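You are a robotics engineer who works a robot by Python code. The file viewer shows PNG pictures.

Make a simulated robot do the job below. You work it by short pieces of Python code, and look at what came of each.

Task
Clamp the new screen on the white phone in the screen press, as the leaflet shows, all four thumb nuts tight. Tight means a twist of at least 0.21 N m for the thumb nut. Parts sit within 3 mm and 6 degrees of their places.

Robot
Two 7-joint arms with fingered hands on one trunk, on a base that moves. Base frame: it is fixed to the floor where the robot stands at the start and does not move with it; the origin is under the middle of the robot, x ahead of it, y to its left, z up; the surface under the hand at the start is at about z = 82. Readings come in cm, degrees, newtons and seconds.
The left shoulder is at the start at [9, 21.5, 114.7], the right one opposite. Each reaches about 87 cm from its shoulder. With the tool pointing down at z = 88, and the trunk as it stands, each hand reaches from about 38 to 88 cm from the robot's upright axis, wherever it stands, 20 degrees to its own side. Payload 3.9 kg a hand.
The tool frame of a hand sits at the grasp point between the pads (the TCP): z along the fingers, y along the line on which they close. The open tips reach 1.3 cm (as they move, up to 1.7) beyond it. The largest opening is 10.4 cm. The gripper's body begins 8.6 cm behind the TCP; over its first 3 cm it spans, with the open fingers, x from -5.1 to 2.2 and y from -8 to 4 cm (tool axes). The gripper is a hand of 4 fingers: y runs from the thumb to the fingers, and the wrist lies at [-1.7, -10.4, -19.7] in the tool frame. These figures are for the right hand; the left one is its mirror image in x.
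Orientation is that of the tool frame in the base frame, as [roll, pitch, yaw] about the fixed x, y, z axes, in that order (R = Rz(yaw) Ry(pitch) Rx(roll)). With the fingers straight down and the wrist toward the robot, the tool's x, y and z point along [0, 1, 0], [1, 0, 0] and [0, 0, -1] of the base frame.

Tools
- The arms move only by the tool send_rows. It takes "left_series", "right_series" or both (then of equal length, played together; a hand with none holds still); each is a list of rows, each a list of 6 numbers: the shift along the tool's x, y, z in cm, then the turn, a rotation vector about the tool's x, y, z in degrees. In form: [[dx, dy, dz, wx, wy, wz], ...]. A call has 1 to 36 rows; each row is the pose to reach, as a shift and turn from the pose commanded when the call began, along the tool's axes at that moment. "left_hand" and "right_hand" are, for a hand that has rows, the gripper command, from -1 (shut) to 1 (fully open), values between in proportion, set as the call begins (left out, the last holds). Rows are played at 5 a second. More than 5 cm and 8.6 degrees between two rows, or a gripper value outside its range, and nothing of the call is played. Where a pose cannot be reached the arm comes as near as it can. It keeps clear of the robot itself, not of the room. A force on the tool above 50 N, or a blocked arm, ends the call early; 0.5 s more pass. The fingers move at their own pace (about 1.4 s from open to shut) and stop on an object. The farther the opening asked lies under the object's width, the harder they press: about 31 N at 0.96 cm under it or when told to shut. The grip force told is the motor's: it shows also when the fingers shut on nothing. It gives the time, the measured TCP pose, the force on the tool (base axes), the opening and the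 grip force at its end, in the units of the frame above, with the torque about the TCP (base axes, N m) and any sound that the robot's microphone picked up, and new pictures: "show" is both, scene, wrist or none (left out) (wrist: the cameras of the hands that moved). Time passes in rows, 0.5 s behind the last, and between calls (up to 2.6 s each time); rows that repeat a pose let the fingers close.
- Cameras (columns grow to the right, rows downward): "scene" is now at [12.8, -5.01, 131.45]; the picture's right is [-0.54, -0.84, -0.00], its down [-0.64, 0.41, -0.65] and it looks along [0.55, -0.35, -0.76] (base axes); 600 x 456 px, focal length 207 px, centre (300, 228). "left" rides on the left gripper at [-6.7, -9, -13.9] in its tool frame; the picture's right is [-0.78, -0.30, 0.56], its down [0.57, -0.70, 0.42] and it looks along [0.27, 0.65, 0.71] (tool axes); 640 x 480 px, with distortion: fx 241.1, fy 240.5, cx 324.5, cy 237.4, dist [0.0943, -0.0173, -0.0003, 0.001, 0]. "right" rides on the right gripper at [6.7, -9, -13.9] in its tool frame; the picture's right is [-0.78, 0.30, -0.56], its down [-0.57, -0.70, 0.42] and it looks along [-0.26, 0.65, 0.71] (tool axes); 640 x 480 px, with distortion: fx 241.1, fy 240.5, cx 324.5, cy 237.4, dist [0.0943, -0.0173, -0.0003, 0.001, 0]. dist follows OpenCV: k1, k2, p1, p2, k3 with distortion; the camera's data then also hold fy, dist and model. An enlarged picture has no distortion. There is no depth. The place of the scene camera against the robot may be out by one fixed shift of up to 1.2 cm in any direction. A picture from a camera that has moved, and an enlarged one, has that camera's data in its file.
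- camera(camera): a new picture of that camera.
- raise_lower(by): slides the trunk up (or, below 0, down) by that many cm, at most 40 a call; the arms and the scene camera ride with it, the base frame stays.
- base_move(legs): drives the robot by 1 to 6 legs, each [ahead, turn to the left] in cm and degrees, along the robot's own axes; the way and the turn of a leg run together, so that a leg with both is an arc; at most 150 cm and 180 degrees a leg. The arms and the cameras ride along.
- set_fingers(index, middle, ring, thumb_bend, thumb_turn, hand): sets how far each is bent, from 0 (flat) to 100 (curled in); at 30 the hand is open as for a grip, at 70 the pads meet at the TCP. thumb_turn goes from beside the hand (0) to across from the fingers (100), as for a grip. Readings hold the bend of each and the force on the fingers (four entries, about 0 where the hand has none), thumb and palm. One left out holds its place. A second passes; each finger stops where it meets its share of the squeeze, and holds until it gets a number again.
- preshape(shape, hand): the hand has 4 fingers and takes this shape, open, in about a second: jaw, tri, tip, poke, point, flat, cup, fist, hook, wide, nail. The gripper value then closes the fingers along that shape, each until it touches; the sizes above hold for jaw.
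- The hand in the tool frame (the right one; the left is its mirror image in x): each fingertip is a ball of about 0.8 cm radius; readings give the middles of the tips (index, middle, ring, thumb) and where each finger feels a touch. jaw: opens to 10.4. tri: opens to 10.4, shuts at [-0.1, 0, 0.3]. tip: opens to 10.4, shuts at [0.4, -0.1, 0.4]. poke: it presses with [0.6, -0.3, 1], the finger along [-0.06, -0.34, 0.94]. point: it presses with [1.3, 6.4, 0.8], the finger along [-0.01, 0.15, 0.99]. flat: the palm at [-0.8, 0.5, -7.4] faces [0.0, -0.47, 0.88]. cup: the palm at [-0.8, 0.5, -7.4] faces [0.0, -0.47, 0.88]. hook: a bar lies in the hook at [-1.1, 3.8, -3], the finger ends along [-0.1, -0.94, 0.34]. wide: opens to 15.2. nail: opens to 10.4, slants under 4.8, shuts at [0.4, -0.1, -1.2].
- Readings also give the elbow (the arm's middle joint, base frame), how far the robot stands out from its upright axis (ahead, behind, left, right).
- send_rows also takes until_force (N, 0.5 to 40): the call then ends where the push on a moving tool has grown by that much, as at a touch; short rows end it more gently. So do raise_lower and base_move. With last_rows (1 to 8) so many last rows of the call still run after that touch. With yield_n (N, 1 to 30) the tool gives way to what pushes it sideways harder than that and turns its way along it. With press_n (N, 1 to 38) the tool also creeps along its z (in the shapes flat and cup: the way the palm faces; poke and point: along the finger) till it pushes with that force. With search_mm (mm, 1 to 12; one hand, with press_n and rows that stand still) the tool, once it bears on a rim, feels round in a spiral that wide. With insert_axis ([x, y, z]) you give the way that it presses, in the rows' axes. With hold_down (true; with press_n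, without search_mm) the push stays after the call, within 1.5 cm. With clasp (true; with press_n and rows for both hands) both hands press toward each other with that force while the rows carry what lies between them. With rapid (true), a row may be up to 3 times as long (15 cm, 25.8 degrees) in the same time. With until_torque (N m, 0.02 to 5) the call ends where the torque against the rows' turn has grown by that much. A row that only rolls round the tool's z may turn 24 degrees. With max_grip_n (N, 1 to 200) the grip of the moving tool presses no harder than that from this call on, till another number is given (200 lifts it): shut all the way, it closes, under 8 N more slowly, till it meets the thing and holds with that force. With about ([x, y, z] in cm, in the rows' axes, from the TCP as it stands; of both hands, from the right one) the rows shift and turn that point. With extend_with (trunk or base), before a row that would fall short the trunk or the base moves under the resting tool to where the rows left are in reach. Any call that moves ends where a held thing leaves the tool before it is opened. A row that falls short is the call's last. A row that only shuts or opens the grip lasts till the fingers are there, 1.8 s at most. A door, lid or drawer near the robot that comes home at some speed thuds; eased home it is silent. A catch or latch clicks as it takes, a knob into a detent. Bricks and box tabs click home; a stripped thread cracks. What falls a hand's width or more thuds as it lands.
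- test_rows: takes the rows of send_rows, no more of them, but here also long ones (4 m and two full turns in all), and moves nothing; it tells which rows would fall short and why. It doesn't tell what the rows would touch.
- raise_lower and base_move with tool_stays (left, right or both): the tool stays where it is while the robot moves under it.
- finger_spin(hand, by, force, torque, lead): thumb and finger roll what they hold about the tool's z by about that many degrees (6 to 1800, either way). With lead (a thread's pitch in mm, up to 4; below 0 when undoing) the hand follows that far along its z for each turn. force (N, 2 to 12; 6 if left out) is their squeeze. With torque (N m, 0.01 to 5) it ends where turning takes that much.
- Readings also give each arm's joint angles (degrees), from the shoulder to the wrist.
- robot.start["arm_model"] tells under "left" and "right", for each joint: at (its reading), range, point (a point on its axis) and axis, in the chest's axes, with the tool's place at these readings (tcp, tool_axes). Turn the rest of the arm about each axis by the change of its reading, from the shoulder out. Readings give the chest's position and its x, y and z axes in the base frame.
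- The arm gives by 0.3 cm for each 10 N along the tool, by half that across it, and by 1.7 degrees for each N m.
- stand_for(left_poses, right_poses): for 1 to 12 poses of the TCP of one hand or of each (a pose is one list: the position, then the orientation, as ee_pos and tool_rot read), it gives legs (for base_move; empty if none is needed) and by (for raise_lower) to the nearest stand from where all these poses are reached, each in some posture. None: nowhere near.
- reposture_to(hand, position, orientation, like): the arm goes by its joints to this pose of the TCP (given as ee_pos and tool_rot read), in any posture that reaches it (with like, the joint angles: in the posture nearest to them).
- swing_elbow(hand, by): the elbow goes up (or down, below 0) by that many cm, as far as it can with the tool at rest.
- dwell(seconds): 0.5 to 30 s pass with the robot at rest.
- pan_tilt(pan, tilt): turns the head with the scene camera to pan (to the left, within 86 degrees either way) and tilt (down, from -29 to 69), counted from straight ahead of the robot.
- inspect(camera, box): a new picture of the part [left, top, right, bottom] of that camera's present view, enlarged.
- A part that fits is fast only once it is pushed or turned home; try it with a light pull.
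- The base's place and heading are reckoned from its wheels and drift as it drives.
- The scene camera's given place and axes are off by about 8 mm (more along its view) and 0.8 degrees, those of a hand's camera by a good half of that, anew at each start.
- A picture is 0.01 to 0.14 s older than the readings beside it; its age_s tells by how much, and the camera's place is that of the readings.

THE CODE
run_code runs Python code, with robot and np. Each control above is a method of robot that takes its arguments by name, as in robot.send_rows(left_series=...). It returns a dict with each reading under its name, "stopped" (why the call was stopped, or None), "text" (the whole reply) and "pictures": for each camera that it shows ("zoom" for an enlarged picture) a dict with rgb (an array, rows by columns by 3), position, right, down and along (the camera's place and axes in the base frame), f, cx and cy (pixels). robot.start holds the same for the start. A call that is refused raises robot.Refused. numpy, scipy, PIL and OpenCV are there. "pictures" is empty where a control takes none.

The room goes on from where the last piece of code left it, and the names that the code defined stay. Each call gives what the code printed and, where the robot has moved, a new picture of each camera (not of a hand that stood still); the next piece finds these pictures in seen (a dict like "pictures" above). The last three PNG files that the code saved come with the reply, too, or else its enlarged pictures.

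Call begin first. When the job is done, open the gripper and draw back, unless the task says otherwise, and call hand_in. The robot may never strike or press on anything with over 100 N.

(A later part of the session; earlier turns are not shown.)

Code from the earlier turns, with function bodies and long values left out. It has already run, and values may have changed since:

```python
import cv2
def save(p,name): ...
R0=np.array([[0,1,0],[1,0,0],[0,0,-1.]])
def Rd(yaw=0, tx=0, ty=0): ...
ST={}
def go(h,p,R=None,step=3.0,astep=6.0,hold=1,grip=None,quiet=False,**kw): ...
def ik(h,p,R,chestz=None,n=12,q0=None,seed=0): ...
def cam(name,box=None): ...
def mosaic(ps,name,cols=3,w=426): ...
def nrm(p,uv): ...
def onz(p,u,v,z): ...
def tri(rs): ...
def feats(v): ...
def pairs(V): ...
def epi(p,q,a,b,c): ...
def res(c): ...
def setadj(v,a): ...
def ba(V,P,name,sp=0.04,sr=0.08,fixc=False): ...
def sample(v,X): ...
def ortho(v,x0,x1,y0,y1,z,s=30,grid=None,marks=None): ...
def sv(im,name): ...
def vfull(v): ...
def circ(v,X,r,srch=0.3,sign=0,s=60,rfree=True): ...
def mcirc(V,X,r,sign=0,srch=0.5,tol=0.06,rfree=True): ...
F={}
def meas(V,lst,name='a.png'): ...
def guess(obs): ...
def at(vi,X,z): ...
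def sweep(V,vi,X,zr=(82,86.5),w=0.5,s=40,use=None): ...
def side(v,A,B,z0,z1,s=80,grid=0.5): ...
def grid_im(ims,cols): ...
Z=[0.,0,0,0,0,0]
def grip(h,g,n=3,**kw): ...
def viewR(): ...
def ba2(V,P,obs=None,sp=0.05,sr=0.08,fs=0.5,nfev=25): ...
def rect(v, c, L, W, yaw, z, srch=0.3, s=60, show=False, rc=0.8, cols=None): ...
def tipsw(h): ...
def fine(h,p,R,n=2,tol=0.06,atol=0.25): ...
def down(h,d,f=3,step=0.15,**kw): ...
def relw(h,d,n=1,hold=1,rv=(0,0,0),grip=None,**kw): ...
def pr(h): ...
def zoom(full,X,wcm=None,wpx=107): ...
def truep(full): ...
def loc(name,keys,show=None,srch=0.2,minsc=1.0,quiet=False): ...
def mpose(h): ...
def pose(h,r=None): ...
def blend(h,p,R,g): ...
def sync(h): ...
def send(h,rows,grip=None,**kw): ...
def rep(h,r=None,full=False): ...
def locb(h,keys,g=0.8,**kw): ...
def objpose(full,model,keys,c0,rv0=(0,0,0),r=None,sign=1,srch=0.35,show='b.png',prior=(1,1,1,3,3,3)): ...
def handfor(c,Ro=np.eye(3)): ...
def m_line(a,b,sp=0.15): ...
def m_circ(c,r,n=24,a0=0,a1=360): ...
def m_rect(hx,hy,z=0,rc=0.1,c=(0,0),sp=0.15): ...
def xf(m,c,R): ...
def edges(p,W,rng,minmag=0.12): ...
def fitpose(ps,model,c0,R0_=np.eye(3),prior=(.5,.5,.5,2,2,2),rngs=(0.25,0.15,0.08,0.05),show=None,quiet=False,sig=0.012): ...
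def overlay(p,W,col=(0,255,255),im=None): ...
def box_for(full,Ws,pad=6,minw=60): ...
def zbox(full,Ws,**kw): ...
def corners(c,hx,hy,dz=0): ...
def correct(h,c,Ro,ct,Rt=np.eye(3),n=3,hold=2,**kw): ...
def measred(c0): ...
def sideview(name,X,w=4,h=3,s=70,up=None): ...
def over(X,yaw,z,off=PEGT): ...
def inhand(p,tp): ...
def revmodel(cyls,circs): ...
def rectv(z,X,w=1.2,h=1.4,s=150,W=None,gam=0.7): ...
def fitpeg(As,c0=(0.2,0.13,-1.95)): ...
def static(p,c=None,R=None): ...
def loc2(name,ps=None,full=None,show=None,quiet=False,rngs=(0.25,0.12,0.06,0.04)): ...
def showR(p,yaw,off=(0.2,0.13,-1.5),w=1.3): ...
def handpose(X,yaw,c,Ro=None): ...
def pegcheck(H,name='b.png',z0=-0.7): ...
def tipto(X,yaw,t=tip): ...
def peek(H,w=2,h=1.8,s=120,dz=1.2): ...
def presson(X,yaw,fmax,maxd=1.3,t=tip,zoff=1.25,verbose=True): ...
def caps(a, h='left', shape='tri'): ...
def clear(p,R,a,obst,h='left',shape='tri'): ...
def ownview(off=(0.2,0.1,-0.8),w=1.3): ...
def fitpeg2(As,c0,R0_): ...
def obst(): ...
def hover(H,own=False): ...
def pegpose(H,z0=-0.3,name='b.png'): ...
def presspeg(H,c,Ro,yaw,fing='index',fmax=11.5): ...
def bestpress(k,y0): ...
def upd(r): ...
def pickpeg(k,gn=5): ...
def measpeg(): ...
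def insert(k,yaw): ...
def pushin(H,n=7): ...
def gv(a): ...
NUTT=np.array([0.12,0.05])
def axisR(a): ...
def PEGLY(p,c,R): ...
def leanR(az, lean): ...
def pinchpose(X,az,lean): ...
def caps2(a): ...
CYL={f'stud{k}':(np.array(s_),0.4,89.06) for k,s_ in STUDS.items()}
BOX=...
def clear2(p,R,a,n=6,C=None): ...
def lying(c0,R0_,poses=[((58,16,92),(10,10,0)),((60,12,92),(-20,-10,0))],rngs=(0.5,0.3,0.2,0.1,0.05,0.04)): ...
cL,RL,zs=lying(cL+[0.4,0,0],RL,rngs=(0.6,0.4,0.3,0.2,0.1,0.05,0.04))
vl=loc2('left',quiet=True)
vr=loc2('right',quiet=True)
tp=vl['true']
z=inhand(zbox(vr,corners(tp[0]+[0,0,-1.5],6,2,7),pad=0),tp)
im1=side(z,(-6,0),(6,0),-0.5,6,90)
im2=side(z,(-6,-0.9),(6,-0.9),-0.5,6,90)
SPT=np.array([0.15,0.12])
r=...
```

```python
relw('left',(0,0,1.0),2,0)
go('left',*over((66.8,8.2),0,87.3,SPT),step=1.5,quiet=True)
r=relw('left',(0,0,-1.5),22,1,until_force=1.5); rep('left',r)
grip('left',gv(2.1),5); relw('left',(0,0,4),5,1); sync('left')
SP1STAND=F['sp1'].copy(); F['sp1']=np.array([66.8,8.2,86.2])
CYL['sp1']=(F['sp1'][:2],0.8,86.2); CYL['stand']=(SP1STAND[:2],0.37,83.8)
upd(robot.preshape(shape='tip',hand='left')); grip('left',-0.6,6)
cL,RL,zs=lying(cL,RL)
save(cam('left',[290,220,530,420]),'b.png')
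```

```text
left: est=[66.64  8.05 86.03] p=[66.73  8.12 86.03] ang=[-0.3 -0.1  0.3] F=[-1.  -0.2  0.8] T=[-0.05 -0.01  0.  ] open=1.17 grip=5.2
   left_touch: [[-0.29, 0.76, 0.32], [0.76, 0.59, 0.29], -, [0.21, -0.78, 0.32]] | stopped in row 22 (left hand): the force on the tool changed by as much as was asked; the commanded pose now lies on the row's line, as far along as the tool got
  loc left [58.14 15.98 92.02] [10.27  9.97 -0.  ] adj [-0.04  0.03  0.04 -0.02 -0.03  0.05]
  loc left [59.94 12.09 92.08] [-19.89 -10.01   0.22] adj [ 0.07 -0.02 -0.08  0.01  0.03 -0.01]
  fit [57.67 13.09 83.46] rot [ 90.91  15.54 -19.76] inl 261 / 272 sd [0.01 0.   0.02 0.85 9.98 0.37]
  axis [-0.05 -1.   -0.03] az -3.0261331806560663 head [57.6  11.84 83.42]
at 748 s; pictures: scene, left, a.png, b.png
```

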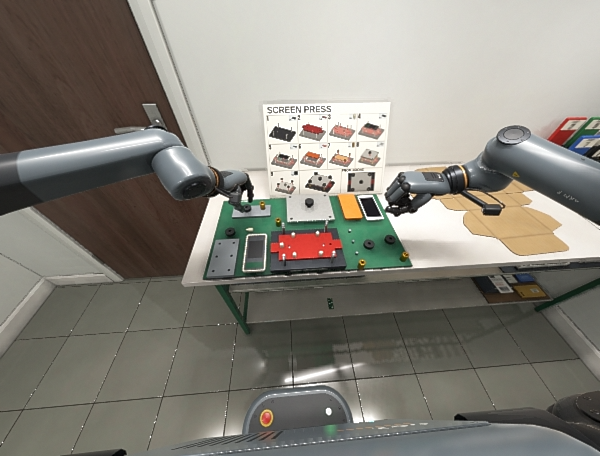

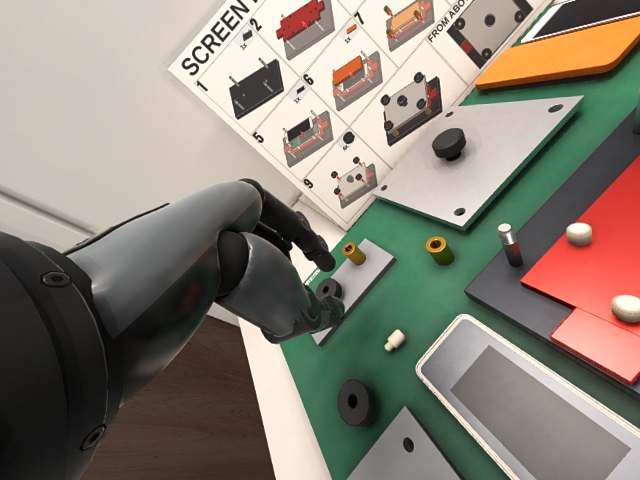

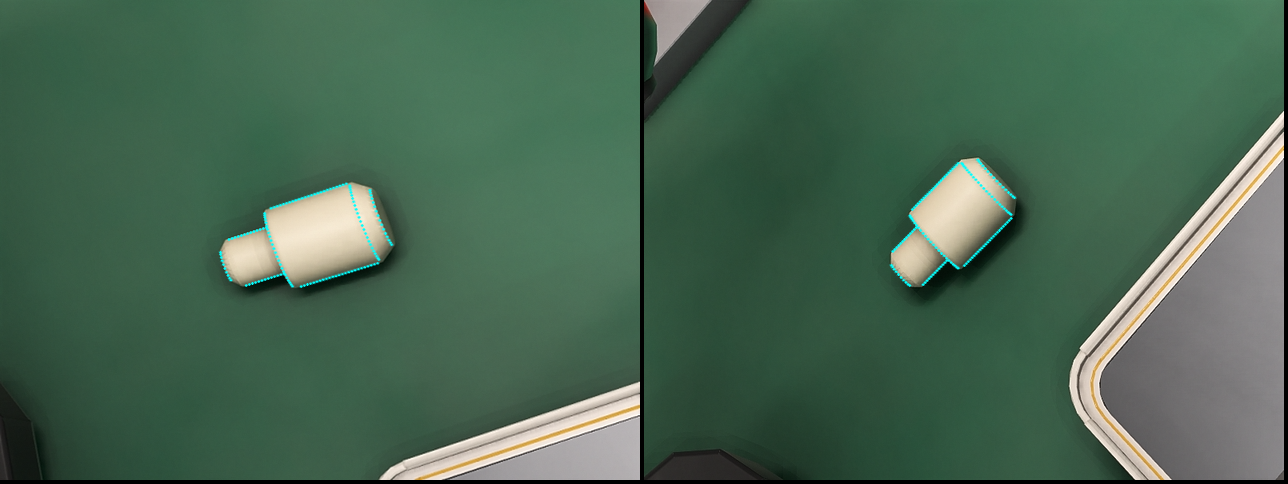

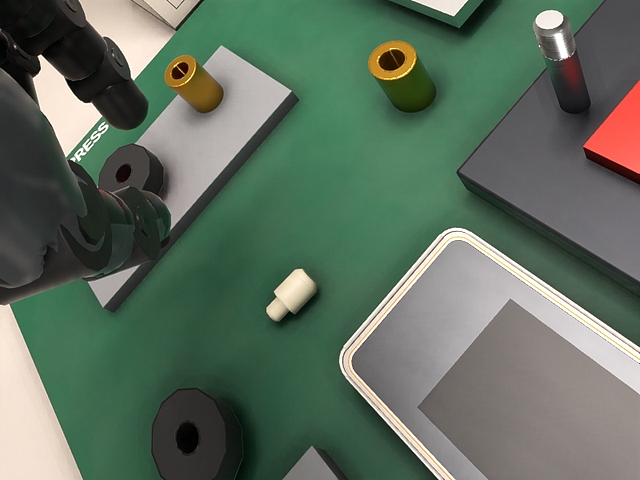

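```python
del CYL['stand']
grip('left',-0.8,6); T=np.array(ST['left_fingertips']); print(T)
UT=T[0]-T[3]; UT/=np.linalg.norm(UT); PCT=(T[0]+T[3])/2
PX=cL+RL[:,2]*1.25; PX[2]=83.95; AZ,LEAN=-3,0
print(clear2(*pinchpose(PX,AZ,LEAN),1.3,4))
go('left',*pinchpose(PX+[0,0,6],AZ,LEAN),quiet=True); go('left',*pinchpose(PX+[0,0,2.4],AZ,LEAN),quiet=True,step=1)
locb('left',['st_FL','th_NL','th_FL','sp2','rd_L'])
r=go('left',*pinchpose(PX+[0,0,0.5],AZ,LEAN),step=0.25,until_force=2.5,quiet=True)
if not r['stopped']: r=go('left',*pinchpose(PX+[0,0,-0.2],AZ,LEAN),step=0.05,until_force=2,hold=0)
relw('left',(0,0,0.1),1,1); ims=[cam('left',[280,235,390,325])['rgb']]
for i in range(2):
    r=relw('left',(1.0,-0.04,0),14,2); print(ST['left_mean force'],ST['left_finger forces'],ST.get('left_touch'),tipsw('left')[3]); ims.append(cam('left',[280,235,390,325])['rgb'])
mosaic(ims,'a.png',3,460)
```

```text
[[-0.8   1.17  0.41]
 [ 1.11 -0.3  -4.62]
 [ 3.02 -0.69 -5.47]
 [ 0.02 -1.43  0.35]]
[(0.22, 'th', 'mat'), (0.23, 'idx', 'mat'), (0.3, 'th', 'phone'), (0.55, 'th', 'table')]
  loc left [57.69 12.29 86.65] [14.36 -1.07 -0.7 ] adj [ 0.09  0.02  0.09  0.   -0.06  0.09]
left: est=[57.62 12.25 84.18] p=[57.58 12.05 84.18] ang=[14.5 -1.3 -0.2] F=[ 0.22 -0.02  1.5 ] T=[-0.03  0.05  0.03] open=1.06 grip=0.0
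   left_touch: [-, -, -, [-0.39, -1.82, 1.28]] | stopped in row 15 (left hand): the force on the tool changed by as much as was asked; the commanded pose now lies on the row's line, as far along as the tool got
[0.54, -0.13, 0.01] [0.1, 0.0, 0.1, 0.0, 0.0, 0.0] None [57.22 11.87 83.9 ]
[0.04, -0.21, -0.18] [0.1, 0.0, 0.0, 0.1, 0.2, 0.1] None [58.2  11.81 83.9 ]
at 766 s; pictures: scene, left, a.png
```

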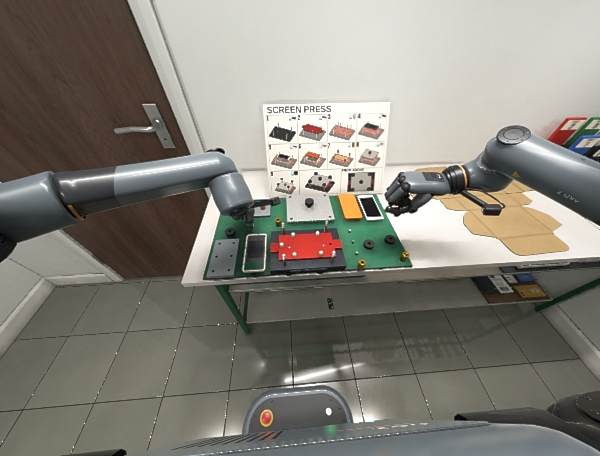

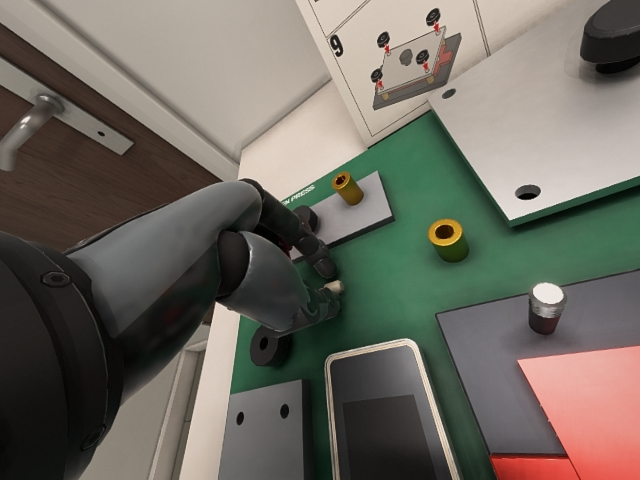

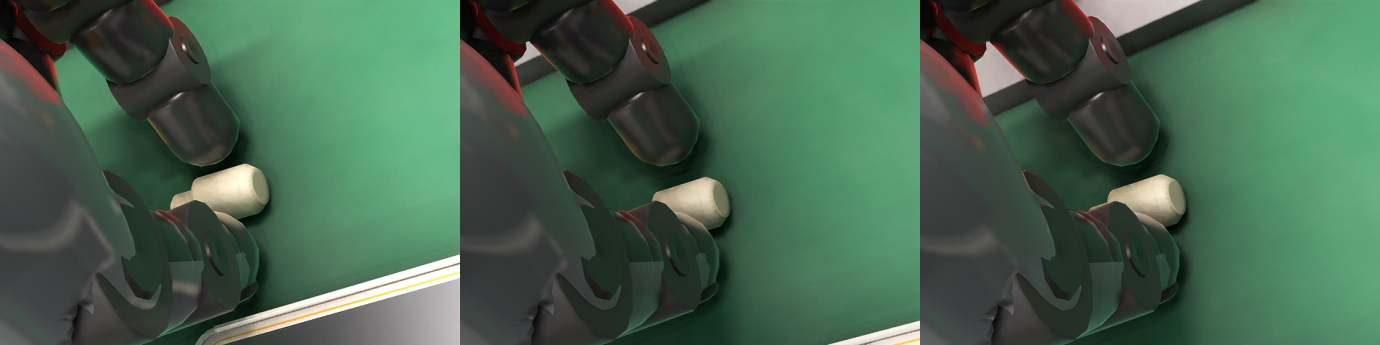

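```python
relw('left',(-0.12,0,0.1),2,0); relw('left',(0,0,1.2),5,0); relw('left',(0,0,3),3,0); sync('left')
cL,RL,zs=lying(cL+[1.8,-0.05,0],RL,poses=[((59,17,92),(10,10,0)),((61,13,92),(-20,-10,0))])
def rectedge(v,A,B,z,rng=0.4):
    m=m_line((*A,z),(*B,z),0.1); E=edges(v,m,rng)
    if E is None or len(E[0])==0: return None
    return np.median(np.array([onz(v,*q,z) for q in E[1]]),0).round(2)
f=locb('left',['st_FL','th_NL','th_FL','rd_L','n1','sp2']); z=zbox(f,corners(np.array([59,11,83]),6,5,1.5),pad=0)
sv(ortho(z,53,67,5,17,83.75,60,1),'b.png')
```

```text
loc left [59.13 17.07 92.23] [ 9.92  9.91 -0.11] adj [ 0.15  0.06 -0.08  0.03 -0.05  0.05]
  loc left [60.94 12.97 91.9 ] [-20.03  -9.78   0.01] adj [ 0.07 -0.04  0.02 -0.01  0.    0.1 ]
  fit [59.31 13.   83.48] rot [ 89.91  16.42 -18.78] inl 259 / 265 sd [0.01 0.01 0.02 0.84 9.99 0.41]
  axis [-0.03 -1.   -0.01] az -1.6858563882015725 head [59.27 11.75 83.46]
  loc left [60.94 12.97 91.9 ] [-20.02  -9.78   0.01] adj [ 0.07 -0.04  0.02 -0.02  0.01  0.1 ]
at 772 s; pictures: scene, left, a.png, b.png
```

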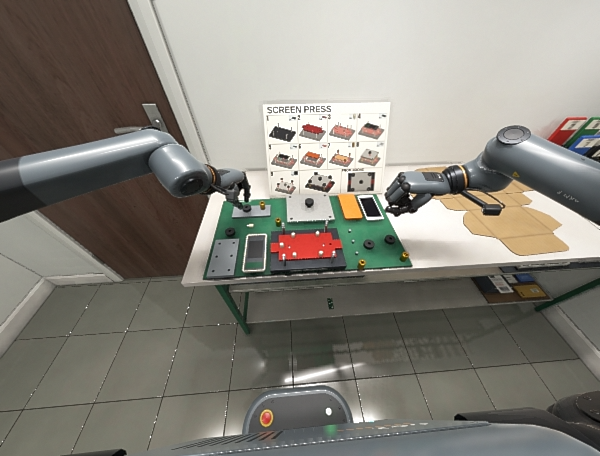

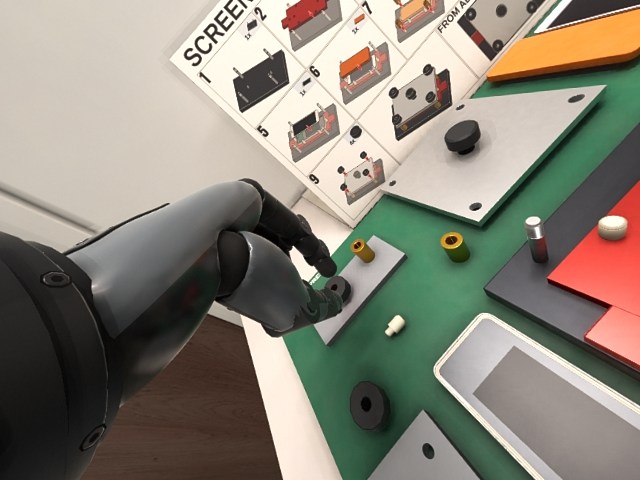

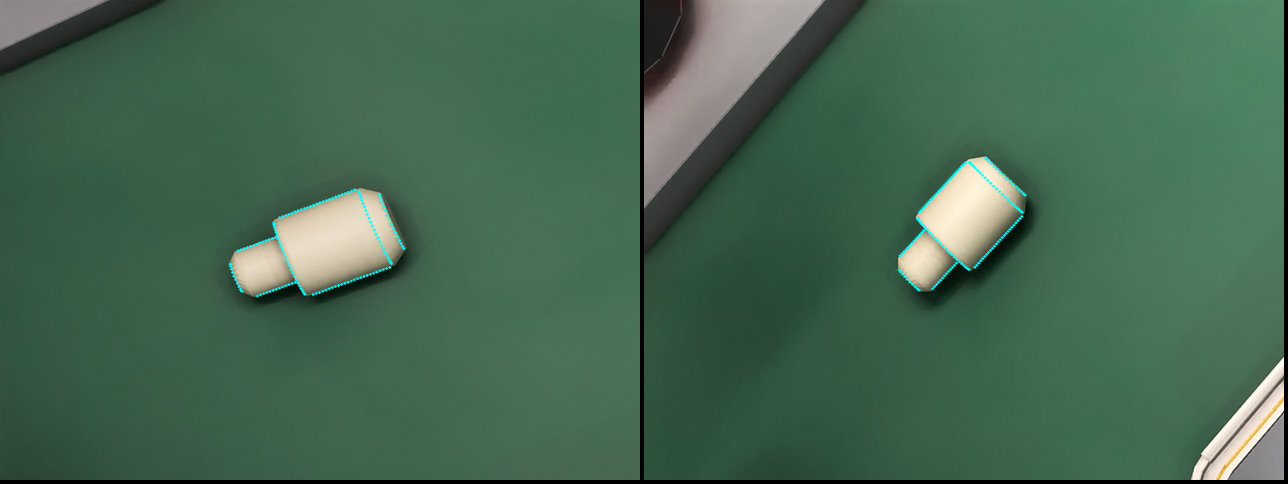

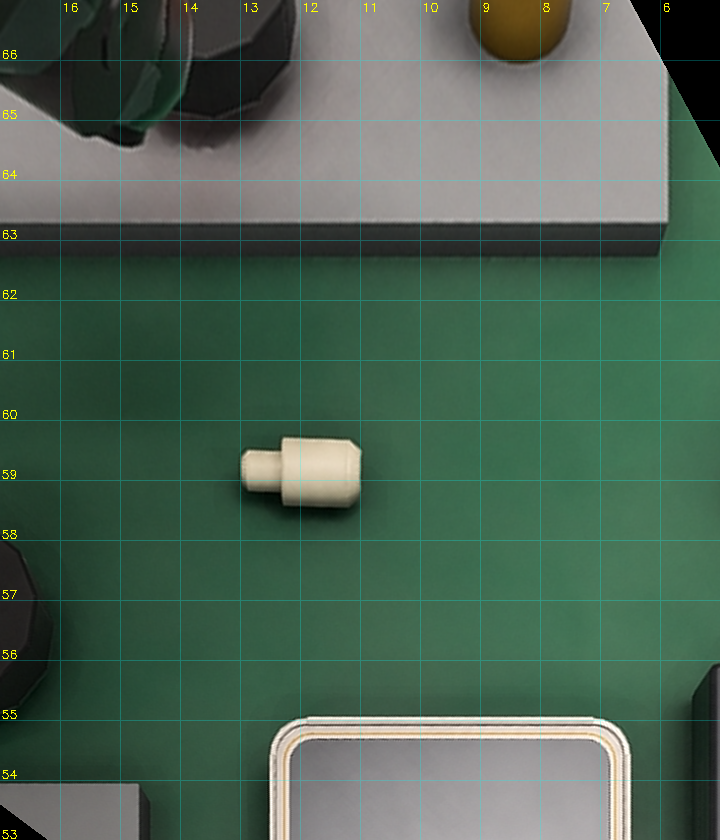

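```python
def findc(h,X,r,sign,keys,poses,srch=0.5):
    V=[]
    for p,a in poses:
        if p is not None: go(h,p,Rd(*a),quiet=True)
        f=loc(h,keys,quiet=True); blend(h,*f['true'],0.8); V.append([zoom(f,X)])
    out=[circ(v,X,r,srch,sign) for v in V]; print([ (o[0].round(2),round(o[1],3),round(o[2],2)) for o in out]); sv(np.hstack([o[3] for o in out]),'c.png')
    return np.mean([o[0] for o in out],0)
KL=['st_FL','th_NL','th_FL','rd_L','sp2']
upd(robot.preshape(shape='tri',hand='left')); grip('left',gv(2.8),8)
F['n2']=findc('left',F['n2'],0.425,1,KL,[((60,20,92),(10,10,0)),((62,20,92),(-10,0,0))])
print(clear2(*over(F['n1'],60,84.55,NUTT),2.8,5,C=[(a,b,r,'f') for a,b,r in caps(2.8)]))
print(clear2(*over(F['n1'],90,84.55,NUTT),2.8,5,C=[(a,b,r,'f') for a,b,r in caps(2.8)]))
print(clear2(*over(F['n1'],-40,84.55,NUTT),2.8,5,C=[(a,b,r,'f') for a,b,r in caps(2.8)]))
```

```text
[(array([66.09, 13.54, 85.35]), np.float64(0.442), np.float64(2.0)), (array([66.07, 13.53, 85.35]), np.float64(0.439), np.float64(2.16))]
[(0.17, 'f', 'mat'), (0.2, 'f', 'n1'), (0.24, 'f', 'block'), (0.34, 'f', 'mat'), (0.34, 'f', 'mat')]
[(0.17, 'f', 'mat'), (0.2, 'f', 'n1'), (0.34, 'f', 'mat'), (0.34, 'f', 'mat'), (0.49, 'f', 'n1')]
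[(-0.64, 'f', 'block'), (0.17, 'f', 'mat'), (0.2, 'f', 'n1'), (0.34, 'f', 'mat'), (0.34, 'f', 'mat')]
at 778 s; pictures: scene, left, c.png
```

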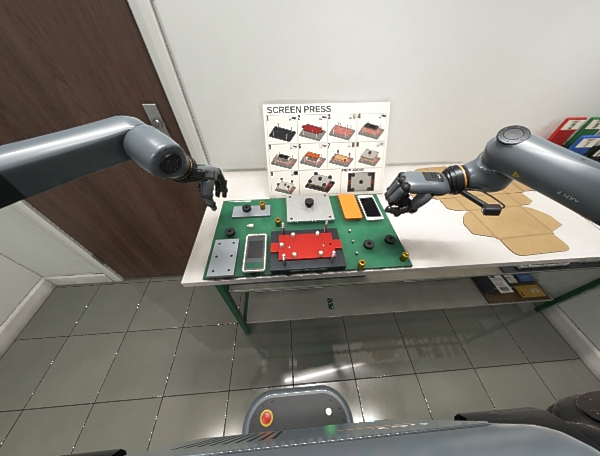

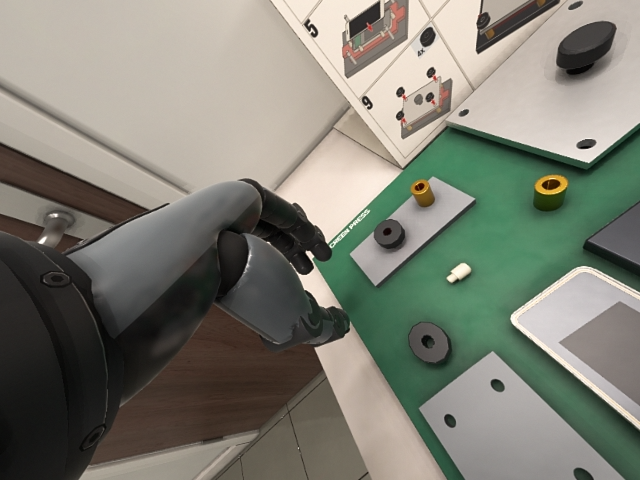

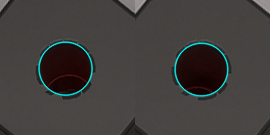

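```python
NUTT=np.array([0.17,0.03])
go('left',*over(F['n1'],70,91,NUTT),quiet=True); go('left',*over(F['n1'],70,86.6,NUTT),quiet=True,step=1)
locb('left',['st_FL','th_NL','th_FL','sp2','n2','n1'])
r=go('left',*over(F['n1'],70,84.55,NUTT),step=0.25,until_force=2.5)
assert not r['stopped']
r=grip('left',-1,9,max_grip_n=6); rep('left',r,True)
relw('left',(0,0,3.7),6,0)
go('left',*over(F['n2'],15,88.2,NUTT),step=1.5,quiet=True)
f=locb('left',['st_FL','th_NL','th_FL','sp2'])
p,R=f['true']; X=p+R@np.r_[NUTT,0]; z=zoom(f,X); o=circ(z,X,0.435,0.4,1); print('nut in hand',o[0],o[1],o[2],'target',F['n2']); sv(o[3],'c.png')
save(cam('left',[270,220,410,340]),'a.png')
```

```text
loc left [56.65 17.67 86.73] [69.88  0.16 -0.07] adj [ 0.03  0.02 -0.02 -0.01 -0.03  0.03]
left: est=[56.69 17.54 84.53] p=[56.76 17.41 84.34] ang=[69.9 -0.3  0. ] F=[-1.16 -0.59 -0.4 ] T=[ 0.02 -0.    0.02] open=3.89 grip=0.1
left: est=[56.69 17.54 84.53] p=[56.79 17.41 84.36] ang=[69.9 -0.3  0. ] F=[ 0.21 -0.24  0.5 ] T=[ 0.01  0.02 -0.05] open=2.15 grip=5.0
   q=[82.1, 51.9, -83.2, 90.4, -117.1, 99.9, -55.2] elbow=[ 34.32  36.24 113.9 ] chestz=111.12
   ff=[2.6, 2.1, 0.0, 0.0, 4.4, 0.0] bend=[62.0, 62.0, 100.0, 61.0, 100.0] tips=[[-0.77, 1.81, 0.39], [1.1, 1.9, 0.3], [3.01, -0.47, -6.19], [-0.02, -2.08, 0.26]]
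   left_mean force: [-0.04, -0.07, 0.05] | left_touch: [[-0.47, 1.21, 0.41], [0.93, 1.27, 0.31], -, [0.23, -1.43, 0.29]] | right_mean force: [-0.07, 0.03, -0.1]
  loc left [66.12 13.41 88.2 ] [15.08 -0.19  0.24] adj [-0.08  0.02  0.01  0.    0.02 -0.03]
nut in hand [66.12 13.66 88.2 ] 0.4425940819526738 1.548932617511977 target [66.08 13.53 85.35]
at 792 s; pictures: scene, left, c.png, a.png
```

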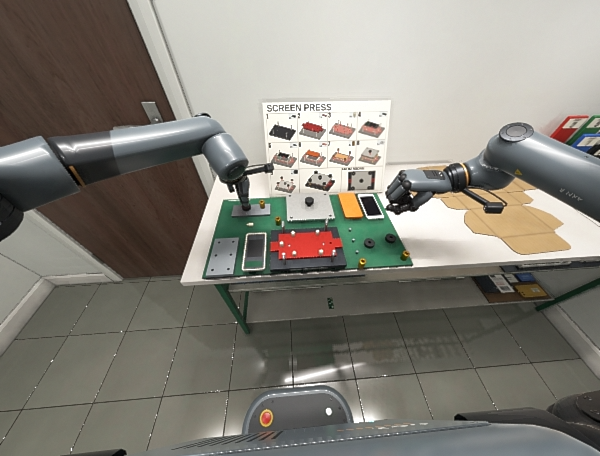

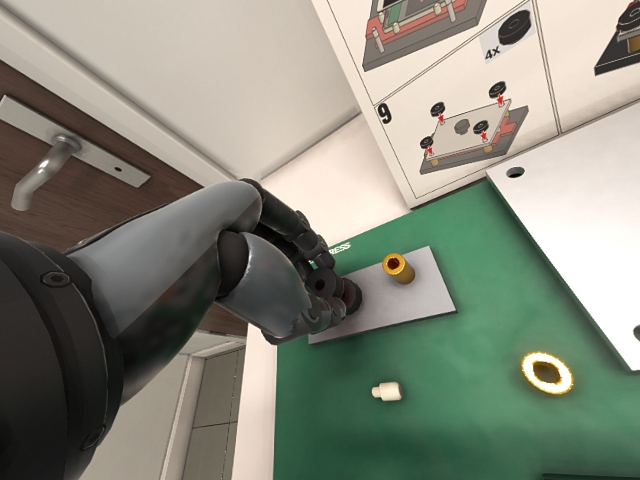

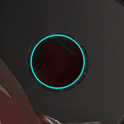

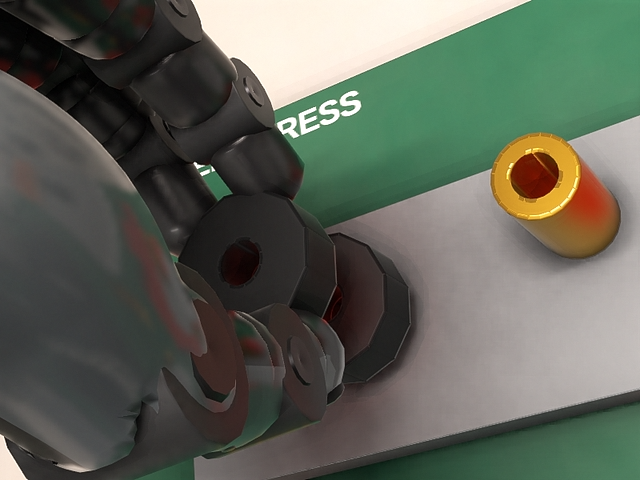

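```python
upd(robot.dwell(seconds=0.5)); rep('left',full=True); print(ST.get('left_touch'))
assert ST.get('left_touch') and abs(pose('left')[0][2]-88.2)<0.3
relw('left',(-0.04,-0.13,0),1,0)
r=relw('left',(0,0,-1.6),22,1,until_force=1.5); rep('left',r)
grip('left',gv(2.8),5); relw('left',(0,0,4),5,1); sync('left')
F['n1']=findc('left',np.r_[F['n2'][:2],86.97],0.435,1,KL,[((60,20,93),(10,10,0)),((62,20,93),(-10,0,0))])
CYL['n1']=(F['n1'][:2],1.55,87.0)
save(cam('left',[300,150,520,330]),'a.png')
```

```text
left: est=[66.11 13.4  88.2 ] p=[66.05 13.36 88.1 ] ang=[15.2 -0.4  0.1] F=[-0.38  0.38  0.5 ] T=[0.01 0.   0.03] open=2.11 grip=6.3
   q=[83.9, 55.5, -80.9, 84.6, -118.4, 66.5, -109.7] elbow=[ 33.56  37.24 115.41] chestz=111.12
   ff=[3.3, 2.1, 0.1, 0.0, 5.3, 0.0] bend=[62.0, 62.0, 100.0, 62.0, 100.0] tips=[[-0.77, 1.81, 0.39], [1.1, 1.9, 0.3], [3.02, -0.4, -6.41], [-0.1, -2.04, 0.27]]
[[-0.59, 1.32, 0.43], [0.92, 1.34, 0.34], None, [0.1, -1.42, 0.27]]
left: est=[66.07 13.26 86.75] p=[66.11 13.34 86.75] ang=[15.2 -0.4  0.1] F=[-0.69  0.36  1.6 ] T=[ 0.04 -0.02  0.03] open=2.11 grip=6.2
   left_touch: [[-0.42, 1.15, 0.42], [0.96, 1.27, 0.31], -, [0.2, -1.4, 0.26]] | stopped in row 21 (left hand): the force on the tool changed by as much as was asked; the commanded pose now lies on the row's line, as far along as the tool got
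[(array([65.99, 13.56, 86.97]), np.float64(0.436), np.float64(2.05)), (array([66.01, 13.59, 86.97]), np.float64(0.434), np.float64(2.11))]
at 804 s; pictures: scene, left, c.png, a.png
```

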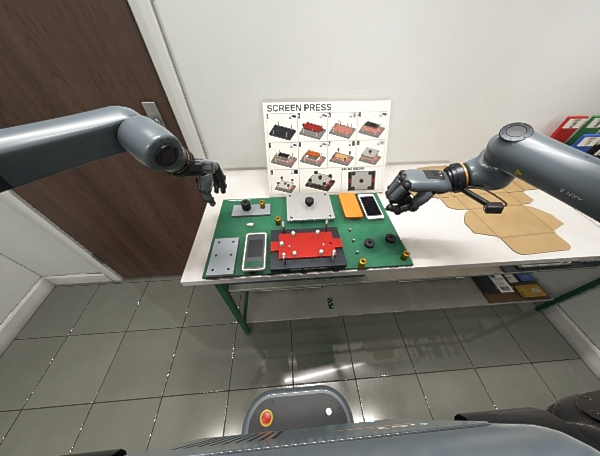

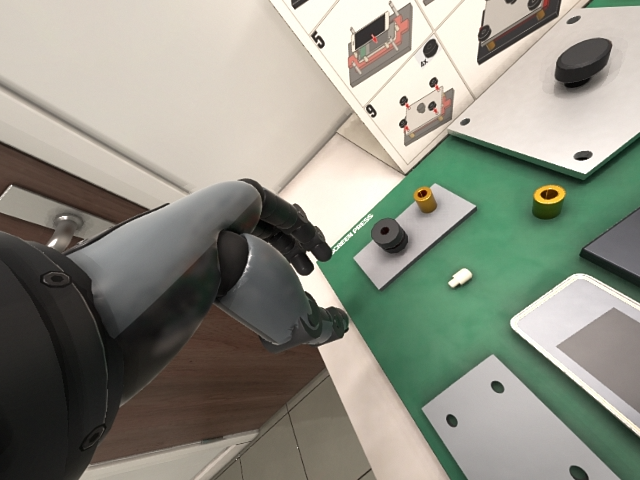

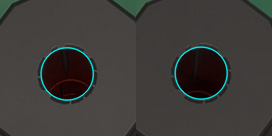

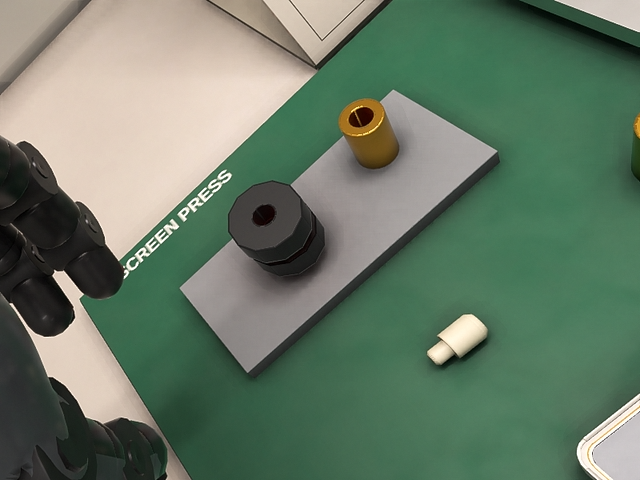

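```python
go('left',(59.4,12.2,93),Rd(6),quiet=True)
upd(robot.preshape(shape='nail',hand='left')); grip('left',-0.77,10,max_grip_n=5); print(ST['left_fingertips'],ST['left_opening'])
def caps3(a):
    return [((-0.82,a-0.07,-1.22),(-0.85,a+1.45,-1.58),0.78,'idx'),((-0.85,a+1.45,-1.58),(-1,a*0.7+3.55,-3.7),0.85,'idx2'),((-1,a*0.7+3.55,-3.7),(-1.2,2.8,-8),1.0,'idx3'),
       ((-0.1,-a-0.07,-1.33),(0,-a-2.22,-1.88),0.85,'th'),((0,-a-2.22,-1.88),(0,-a*0.7-3.6,-5.3),1.0,'th2'),((0,-a*0.7-3.6,-5.3),(0,-5,-9),1.6,'th3'),
       ((3,2.7,-3.7),(3,-0.2,-3.7),0.9,'ring'),((3,2.7,-3.7),(3.3,3,-8),1.1,'ring2'),((1.1,3,-3.1),(1.1,0.25,-3.1),0.87,'mid'),
       ((-0.5,2,-10),(-0.5,-6,-10),2.1,'body'),((3.1,2,-10),(3.1,-6,-10),2.1,'body2'),((-6.7,-9,-13.9),(-7.2,-10.3,-15.3),2.2,'cam'),((1.7,-10.4,-19.7),(1.5,-5,-12.5),4,'wrist')]
BOX['rest']=((63.3,68.6),(5.8,18.3),83.73)
PX=cL+RL[:,2]*1.27; NP=np.array([-0.46,-0.08])
tgt=lambda z:over(PX+[0.1,0,0],6,z,NP)
print(clear2(*tgt(82.46),0,7,C=caps3(1.38)))
go('left',*tgt(85.2),step=1.5,quiet=True)
v=locb('left',['st_FL','th_NL','th_FL','sp2','rd_L'])
z=zbox(v,corners(PX-[0,0,.5],2,2,3.5),pad=0); sv(overlay(z,xf(PEGLY(z,cL,RL),cL,RL)),'c.png')
r=go('left',*tgt(83.0),step=0.2,until_force=2.5)
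if not r['stopped']: r=go('left',*tgt(82.2),step=0.05,until_force=2,hold=0)
upd(robot.dwell(seconds=0.5)); print(ST['left_mean force'],ST['left_finger forces'],ST.get('left_touch'))
save(cam('left',[265,225,385,335]),'a.png')
```

```text
[[-0.78, 1.36, -1.22], [1.04, -0.44, -4.68], [2.99, -0.67, -5.36], [-0.01, -1.5, -1.37]] 1.32
[(-0.08, 'th2', 'phone'), (-0.03, 'idx', 'mat'), (0.01, 'th', 'mat'), (0.12, 'idx2', 'rest'), (0.14, 'th', 'phone'), (0.21, 'idx3', 'n1'), (0.26, 'idx', 'rest')]
  loc left [59.41 12.24 85.29] [ 6.13  0.06 -0.34] adj [ 0.01  0.04 -0.05  0.02  0.03  0.07]
left: est=[59.41 12.19 82.99] p=[59.48 12.1  82.91] ang=[6.1 0.1 0.1] F=[ 0.65 -0.27 -0.3 ] T=[-0.02  0.02  0.  ] open=1.32 grip=0.1
left: est=[59.4  12.19 82.43] p=[59.39 12.12 82.43] ang=[6.1 0.1 0. ] F=[-0.48  0.88  0.1 ] T=[-0.   -0.02  0.  ] open=1.33 grip=0.1
   left_touch: [-, -, -, [-0.62, -1.03, -0.41]] | stopped in row 14 (left hand): the force on the tool changed by as much as was asked; the commanded pose now lies on the row's line, as far along as the tool got
[-0.21, -0.52, 1.24] [0.1, 0.1, 0.0, 0.0, 1.6, 0.0] [None, None, None, [-0.54, -1.05, -0.39]]
at 818 s; pictures: scene, left, c.png, a.png
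```

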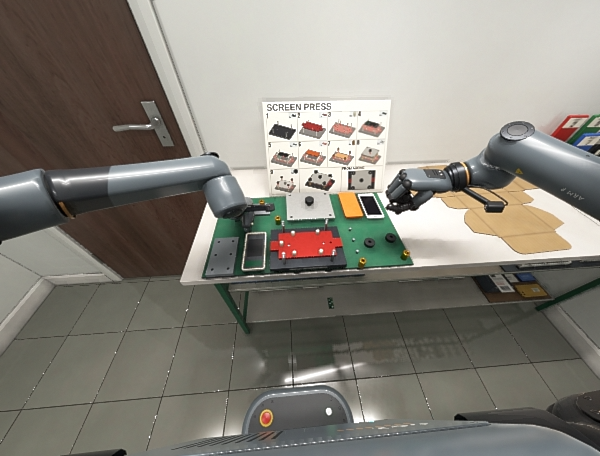

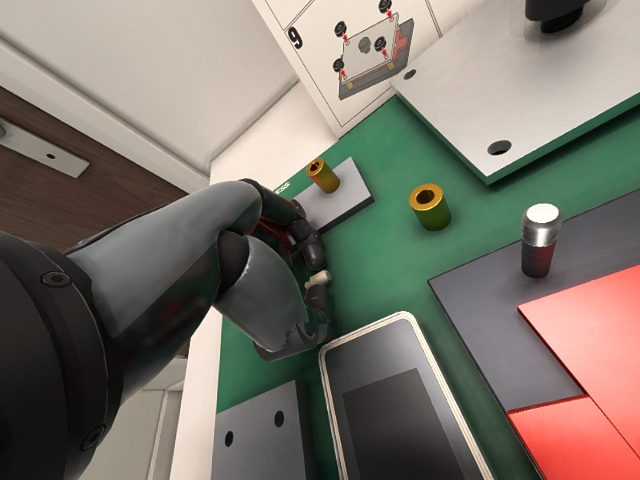

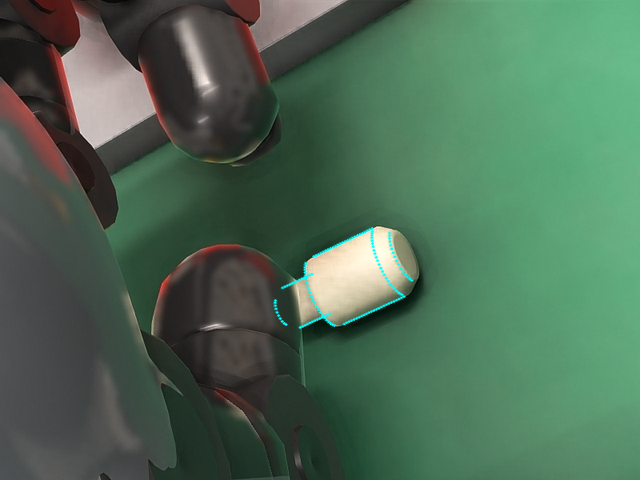

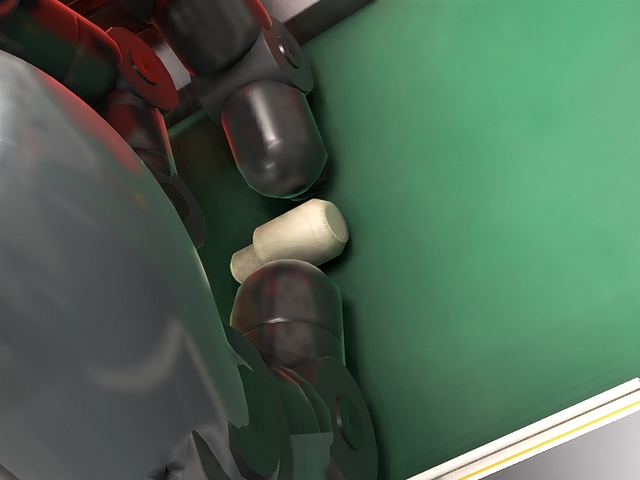

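```python
B=[280,238,370,310]
r=send('left',[Z]*4,None,press_n=3); rep('left',r)
r=send('left',[Z]*8,-1,press_n=3,max_grip_n=5); rep('left',r,True); ims=[cam('left',B)['rgb']]
r=relw('left',(0,0,0.8),2,1); print(ST['left_finger forces'],ST.get('left_touch'),r['stopped']); ims.append(cam('left',B)['rgb'])
for i in range(2):
    upd(robot.dwell(seconds=3)); print(ST['left_finger forces'],ST.get('left_touch'),ST['left_fingertips']); ims.append(cam('left',B)['rgb'])
mosaic(ims,'a.png',2,560)
```

```text
left: est=[59.42 12.13 82.36] p=[59.42 12.13 82.36] ang=[6.1 0.  0. ] F=[0.77 0.75 2.5 ] T=[-0.03 -0.   -0.02] open=1.29 grip=0.1
   left_mean force: [-0.17, -0.74, 2.01] | left_touch: [[-0.81, 1.3, -0.54], -, -, [-0.63, -0.98, -0.5]] | right_mean force: [0.1, 0.03, -0.29]
left: est=[59.44 12.11 82.35] p=[59.44 12.11 82.35] ang=[6.1 0.  0. ] F=[ 0.68 -0.58  2.2 ] T=[-0.   -0.02  0.  ] open=0.6 grip=5.2
   q=[77.6, 60.6, -81.9, 99.7, -125.6, 62.1, -106.1] elbow=[ 31.65  39.96 113.4 ] chestz=110.79
   ff=[4.6, 0.0, 0.0, 0.0, 3.5, 0.1] bend=[75.0, 99.0, 100.0, 50.0, 100.0] tips=[[-0.79, 0.85, -1.21], [1.08, -0.3, -5.43], [2.98, -0.44, -6.36], [-0.07, -1.31, -1.41]]
   left_mean force: [-0.14, -0.25, 2.94] | left_touch: [[-0.74, 0.51, -0.76], -, -, [-0.2, -0.62, -1.13]] | right_mean force: [0.14, 0.05, 0.14]
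[2.9, 0.1, 0.1, 0.0, 2.8, 0.0] [[-0.62, 0.28, -1.02], None, None, [-0.18, -0.57, -1.05]] None
[2.8, 0.0, 0.0, 0.0, 2.9, 0.0] [[-0.6, 0.37, -0.98], None, None, [-0.16, -0.7, -1.12]] [[-0.72, 0.84, -1.2], [1.08, -0.29, -5.61], [2.98, -0.44, -6.36], [0.0, -1.2, -1.37]]
[3.3, 0.1, 0.1, 0.0, 3.5, 0.0] [[-0.56, 0.31, -1.01], None, None, [-0.18, -0.56, -1.0]] [[-0.72, 0.84, -1.2], [1.08, -0.29, -5.61], [2.98, -0.44, -6.36], [0.0, -1.2, -1.37]]
at 828 s; pictures: scene, left, a.png
```

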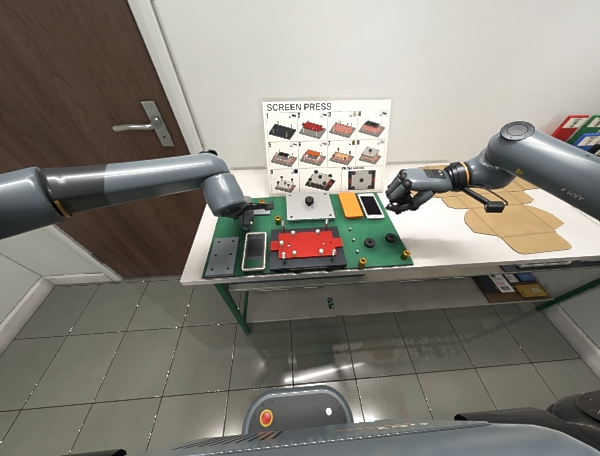

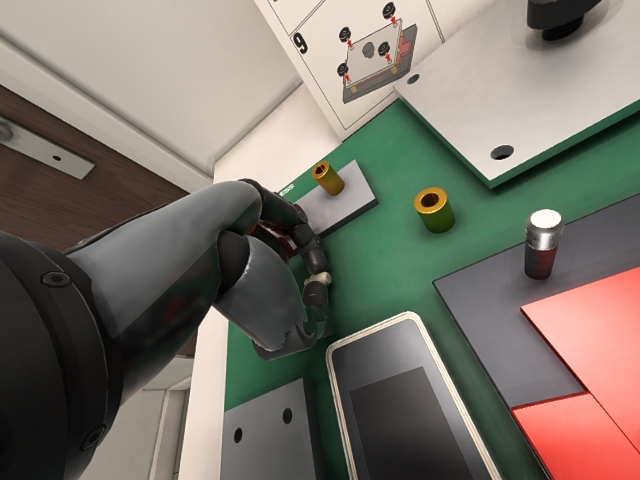

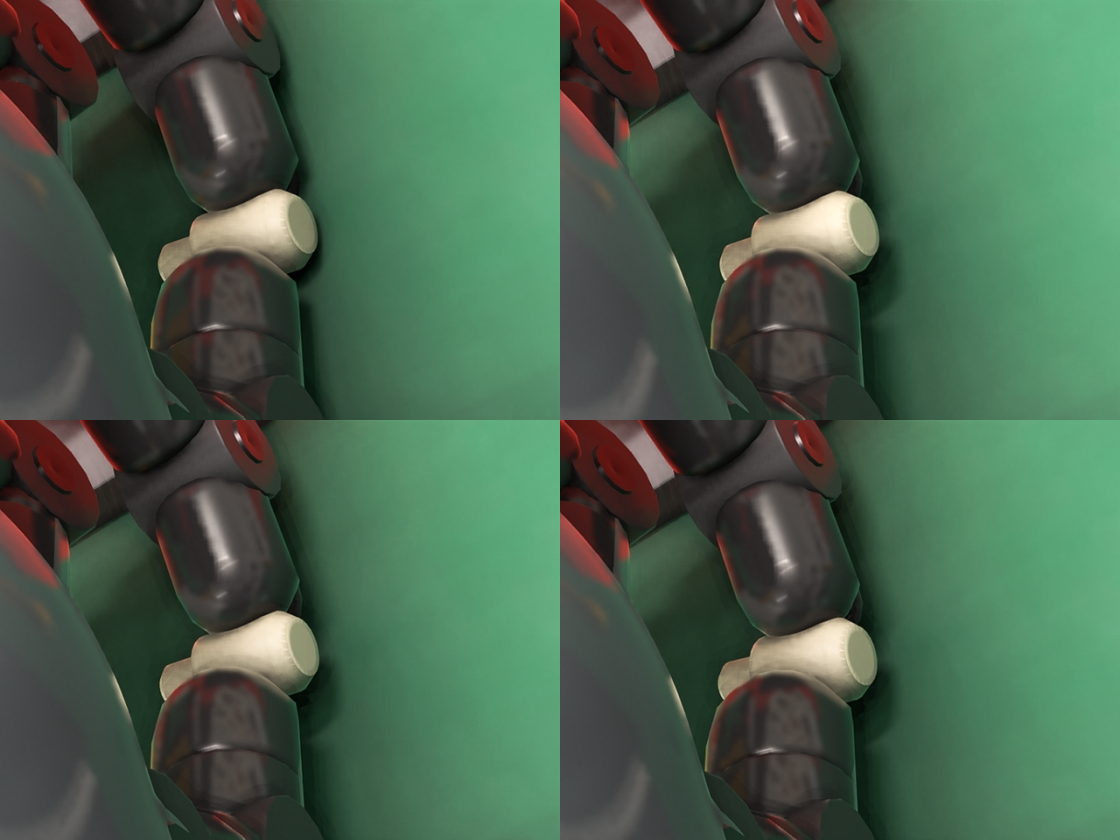

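```python
def pegown(c0,R0_,name='a.png',prior=(.15,.15,.06,6,6,6),extra=[]):
    A0=ownview(off=c0+R0_[:,2]*1.0,w=1.2)
    c,R=fitpose([A0]+extra,PEGLY,c0,R0_,prior=prior,rngs=(0.2,0.12,0.08,0.05,0.03),show=name); print('   axis (hand frame)',R[:,2],'head',c+R[:,2]*1.25); return c,R
ax=np.array([-0.1,-1,0]); ax/=np.linalg.norm(ax)
c0=np.array([-0.13,-0.42,1.0])-ax*1.27
cH,RH=pegown(c0,axisR(ax))
def standpose(X,azim,resid,cH,RH):
    # stem tip at X; fingers point along azimuth azim; peg leans by resid degrees toward the hand
    a=RH[:,2]; zt=np.array([0,0,-1.]); zt=zt-a*(zt@a); zt/=np.linalg.norm(zt)
    f=np.array([np.cos(np.radians(azim)),np.sin(np.radians(azim)),0]); up=np.array([0,0,1.]); t=np.radians(resid)
    aw=up*np.cos(t)+f*np.sin(t); zw=f*np.cos(t)-up*np.sin(t)
    A=np.c_[aw,zw,np.cross(aw,zw)]@np.c_[a,zt,np.cross(a,zt)].T
    return np.array(X,float)-A@cH,A@R0
HN=F['n1']
for azim in(-70,-45,-20):
    for resid in(5,12,18):
        w=standpose(HN+[0,0,-0.35],azim,resid,cH,RH); print(azim,resid,clear2(*w,0,4,C=caps3(1.05)))
    print([(round(o[0]),o[1].round(),o[2].round()) for o in ik('left',*w,n=5,q0=ST['left_joint angles'])][:2])
```

```text
fit [0.14 0.81 1.02] rot [ 94.2  -13.9   -4.37] inl 72 / 95 sd [0.04 0.03 0.05 1.19 5.93 0.64]
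   axis (hand frame) [-0.19 -0.98 -0.09] head [-0.11 -0.41  0.91]
-70 5 [(-1.05, 'body2', 'mat'), (-0.99, 'ring2', 'rest'), (-0.72, 'body2', 'table'), (-0.67, 'ring', 'rest')]
-70 12 [(-0.52, 'ring2', 'rest'), (-0.32, 'mid', 'n1'), (-0.32, 'ring', 'rest'), (-0.06, 'th', 'n1')]
-70 18 [(-0.32, 'mid', 'n1'), (-0.2, 'ring2', 'rest'), (-0.05, 'th', 'n1'), (-0.0, 'ring', 'rest')]
[(56, array([ 56.,  69., -79.,  88., -98.,  -9., -86.]), array([ 26.,  45., 108.])), (42, array([  18.,   41.,  -21.,   86.,  -97.,   22., -130.]), array([18., 40., 90.]))]
-45 5 [(-1.05, 'body2', 'mat'), (-1.01, 'ring2', 'rest'), (-1.0, 'wrist', 'block'), (-0.72, 'body2', 'table')]
-45 12 [(-0.52, 'ring2', 'rest'), (-0.32, 'mid', 'n1'), (-0.32, 'ring', 'rest'), (-0.06, 'th', 'n1')]
-45 18 [(-0.32, 'mid', 'n1'), (-0.2, 'ring2', 'rest'), (-0.05, 'th', 'n1'), (-0.0, 'ring', 'rest')]
[(17, array([ 15.,  36., -36., 103., -22., -39., 155.]), array([17., 37., 88.])), (0, array([   6.,    3.,    4.,  103., -164.,   37., -102.]), array([13., 24., 82.]))]
-20 5 [(-1.55, 'wrist', 'phone'), (-1.05, 'body2', 'mat'), (-0.95, 'ring2', 'rest'), (-0.91, 'body2', 'phone')]
-20 12 [(-0.52, 'ring2', 'rest'), (-0.32, 'mid', 'n1'), (-0.32, 'ring', 'rest'), (-0.16, 'wrist', 'phone')]
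-20 18 [(-0.32, 'mid', 'n1'), (-0.2, 'ring2', 'rest'), (-0.05, 'th', 'n1'), (-0.0, 'ring', 'rest')]
[(11, array([ 15.,  15., -33.,  95., -44., -62., 161.]), array([17., 28., 84.])), (4, array([  96.,   43., -115.,  101., -160.,   78.,   38.]), array([ 36.,  31., 118.]))]
at 828 s; pictures: a.png
```

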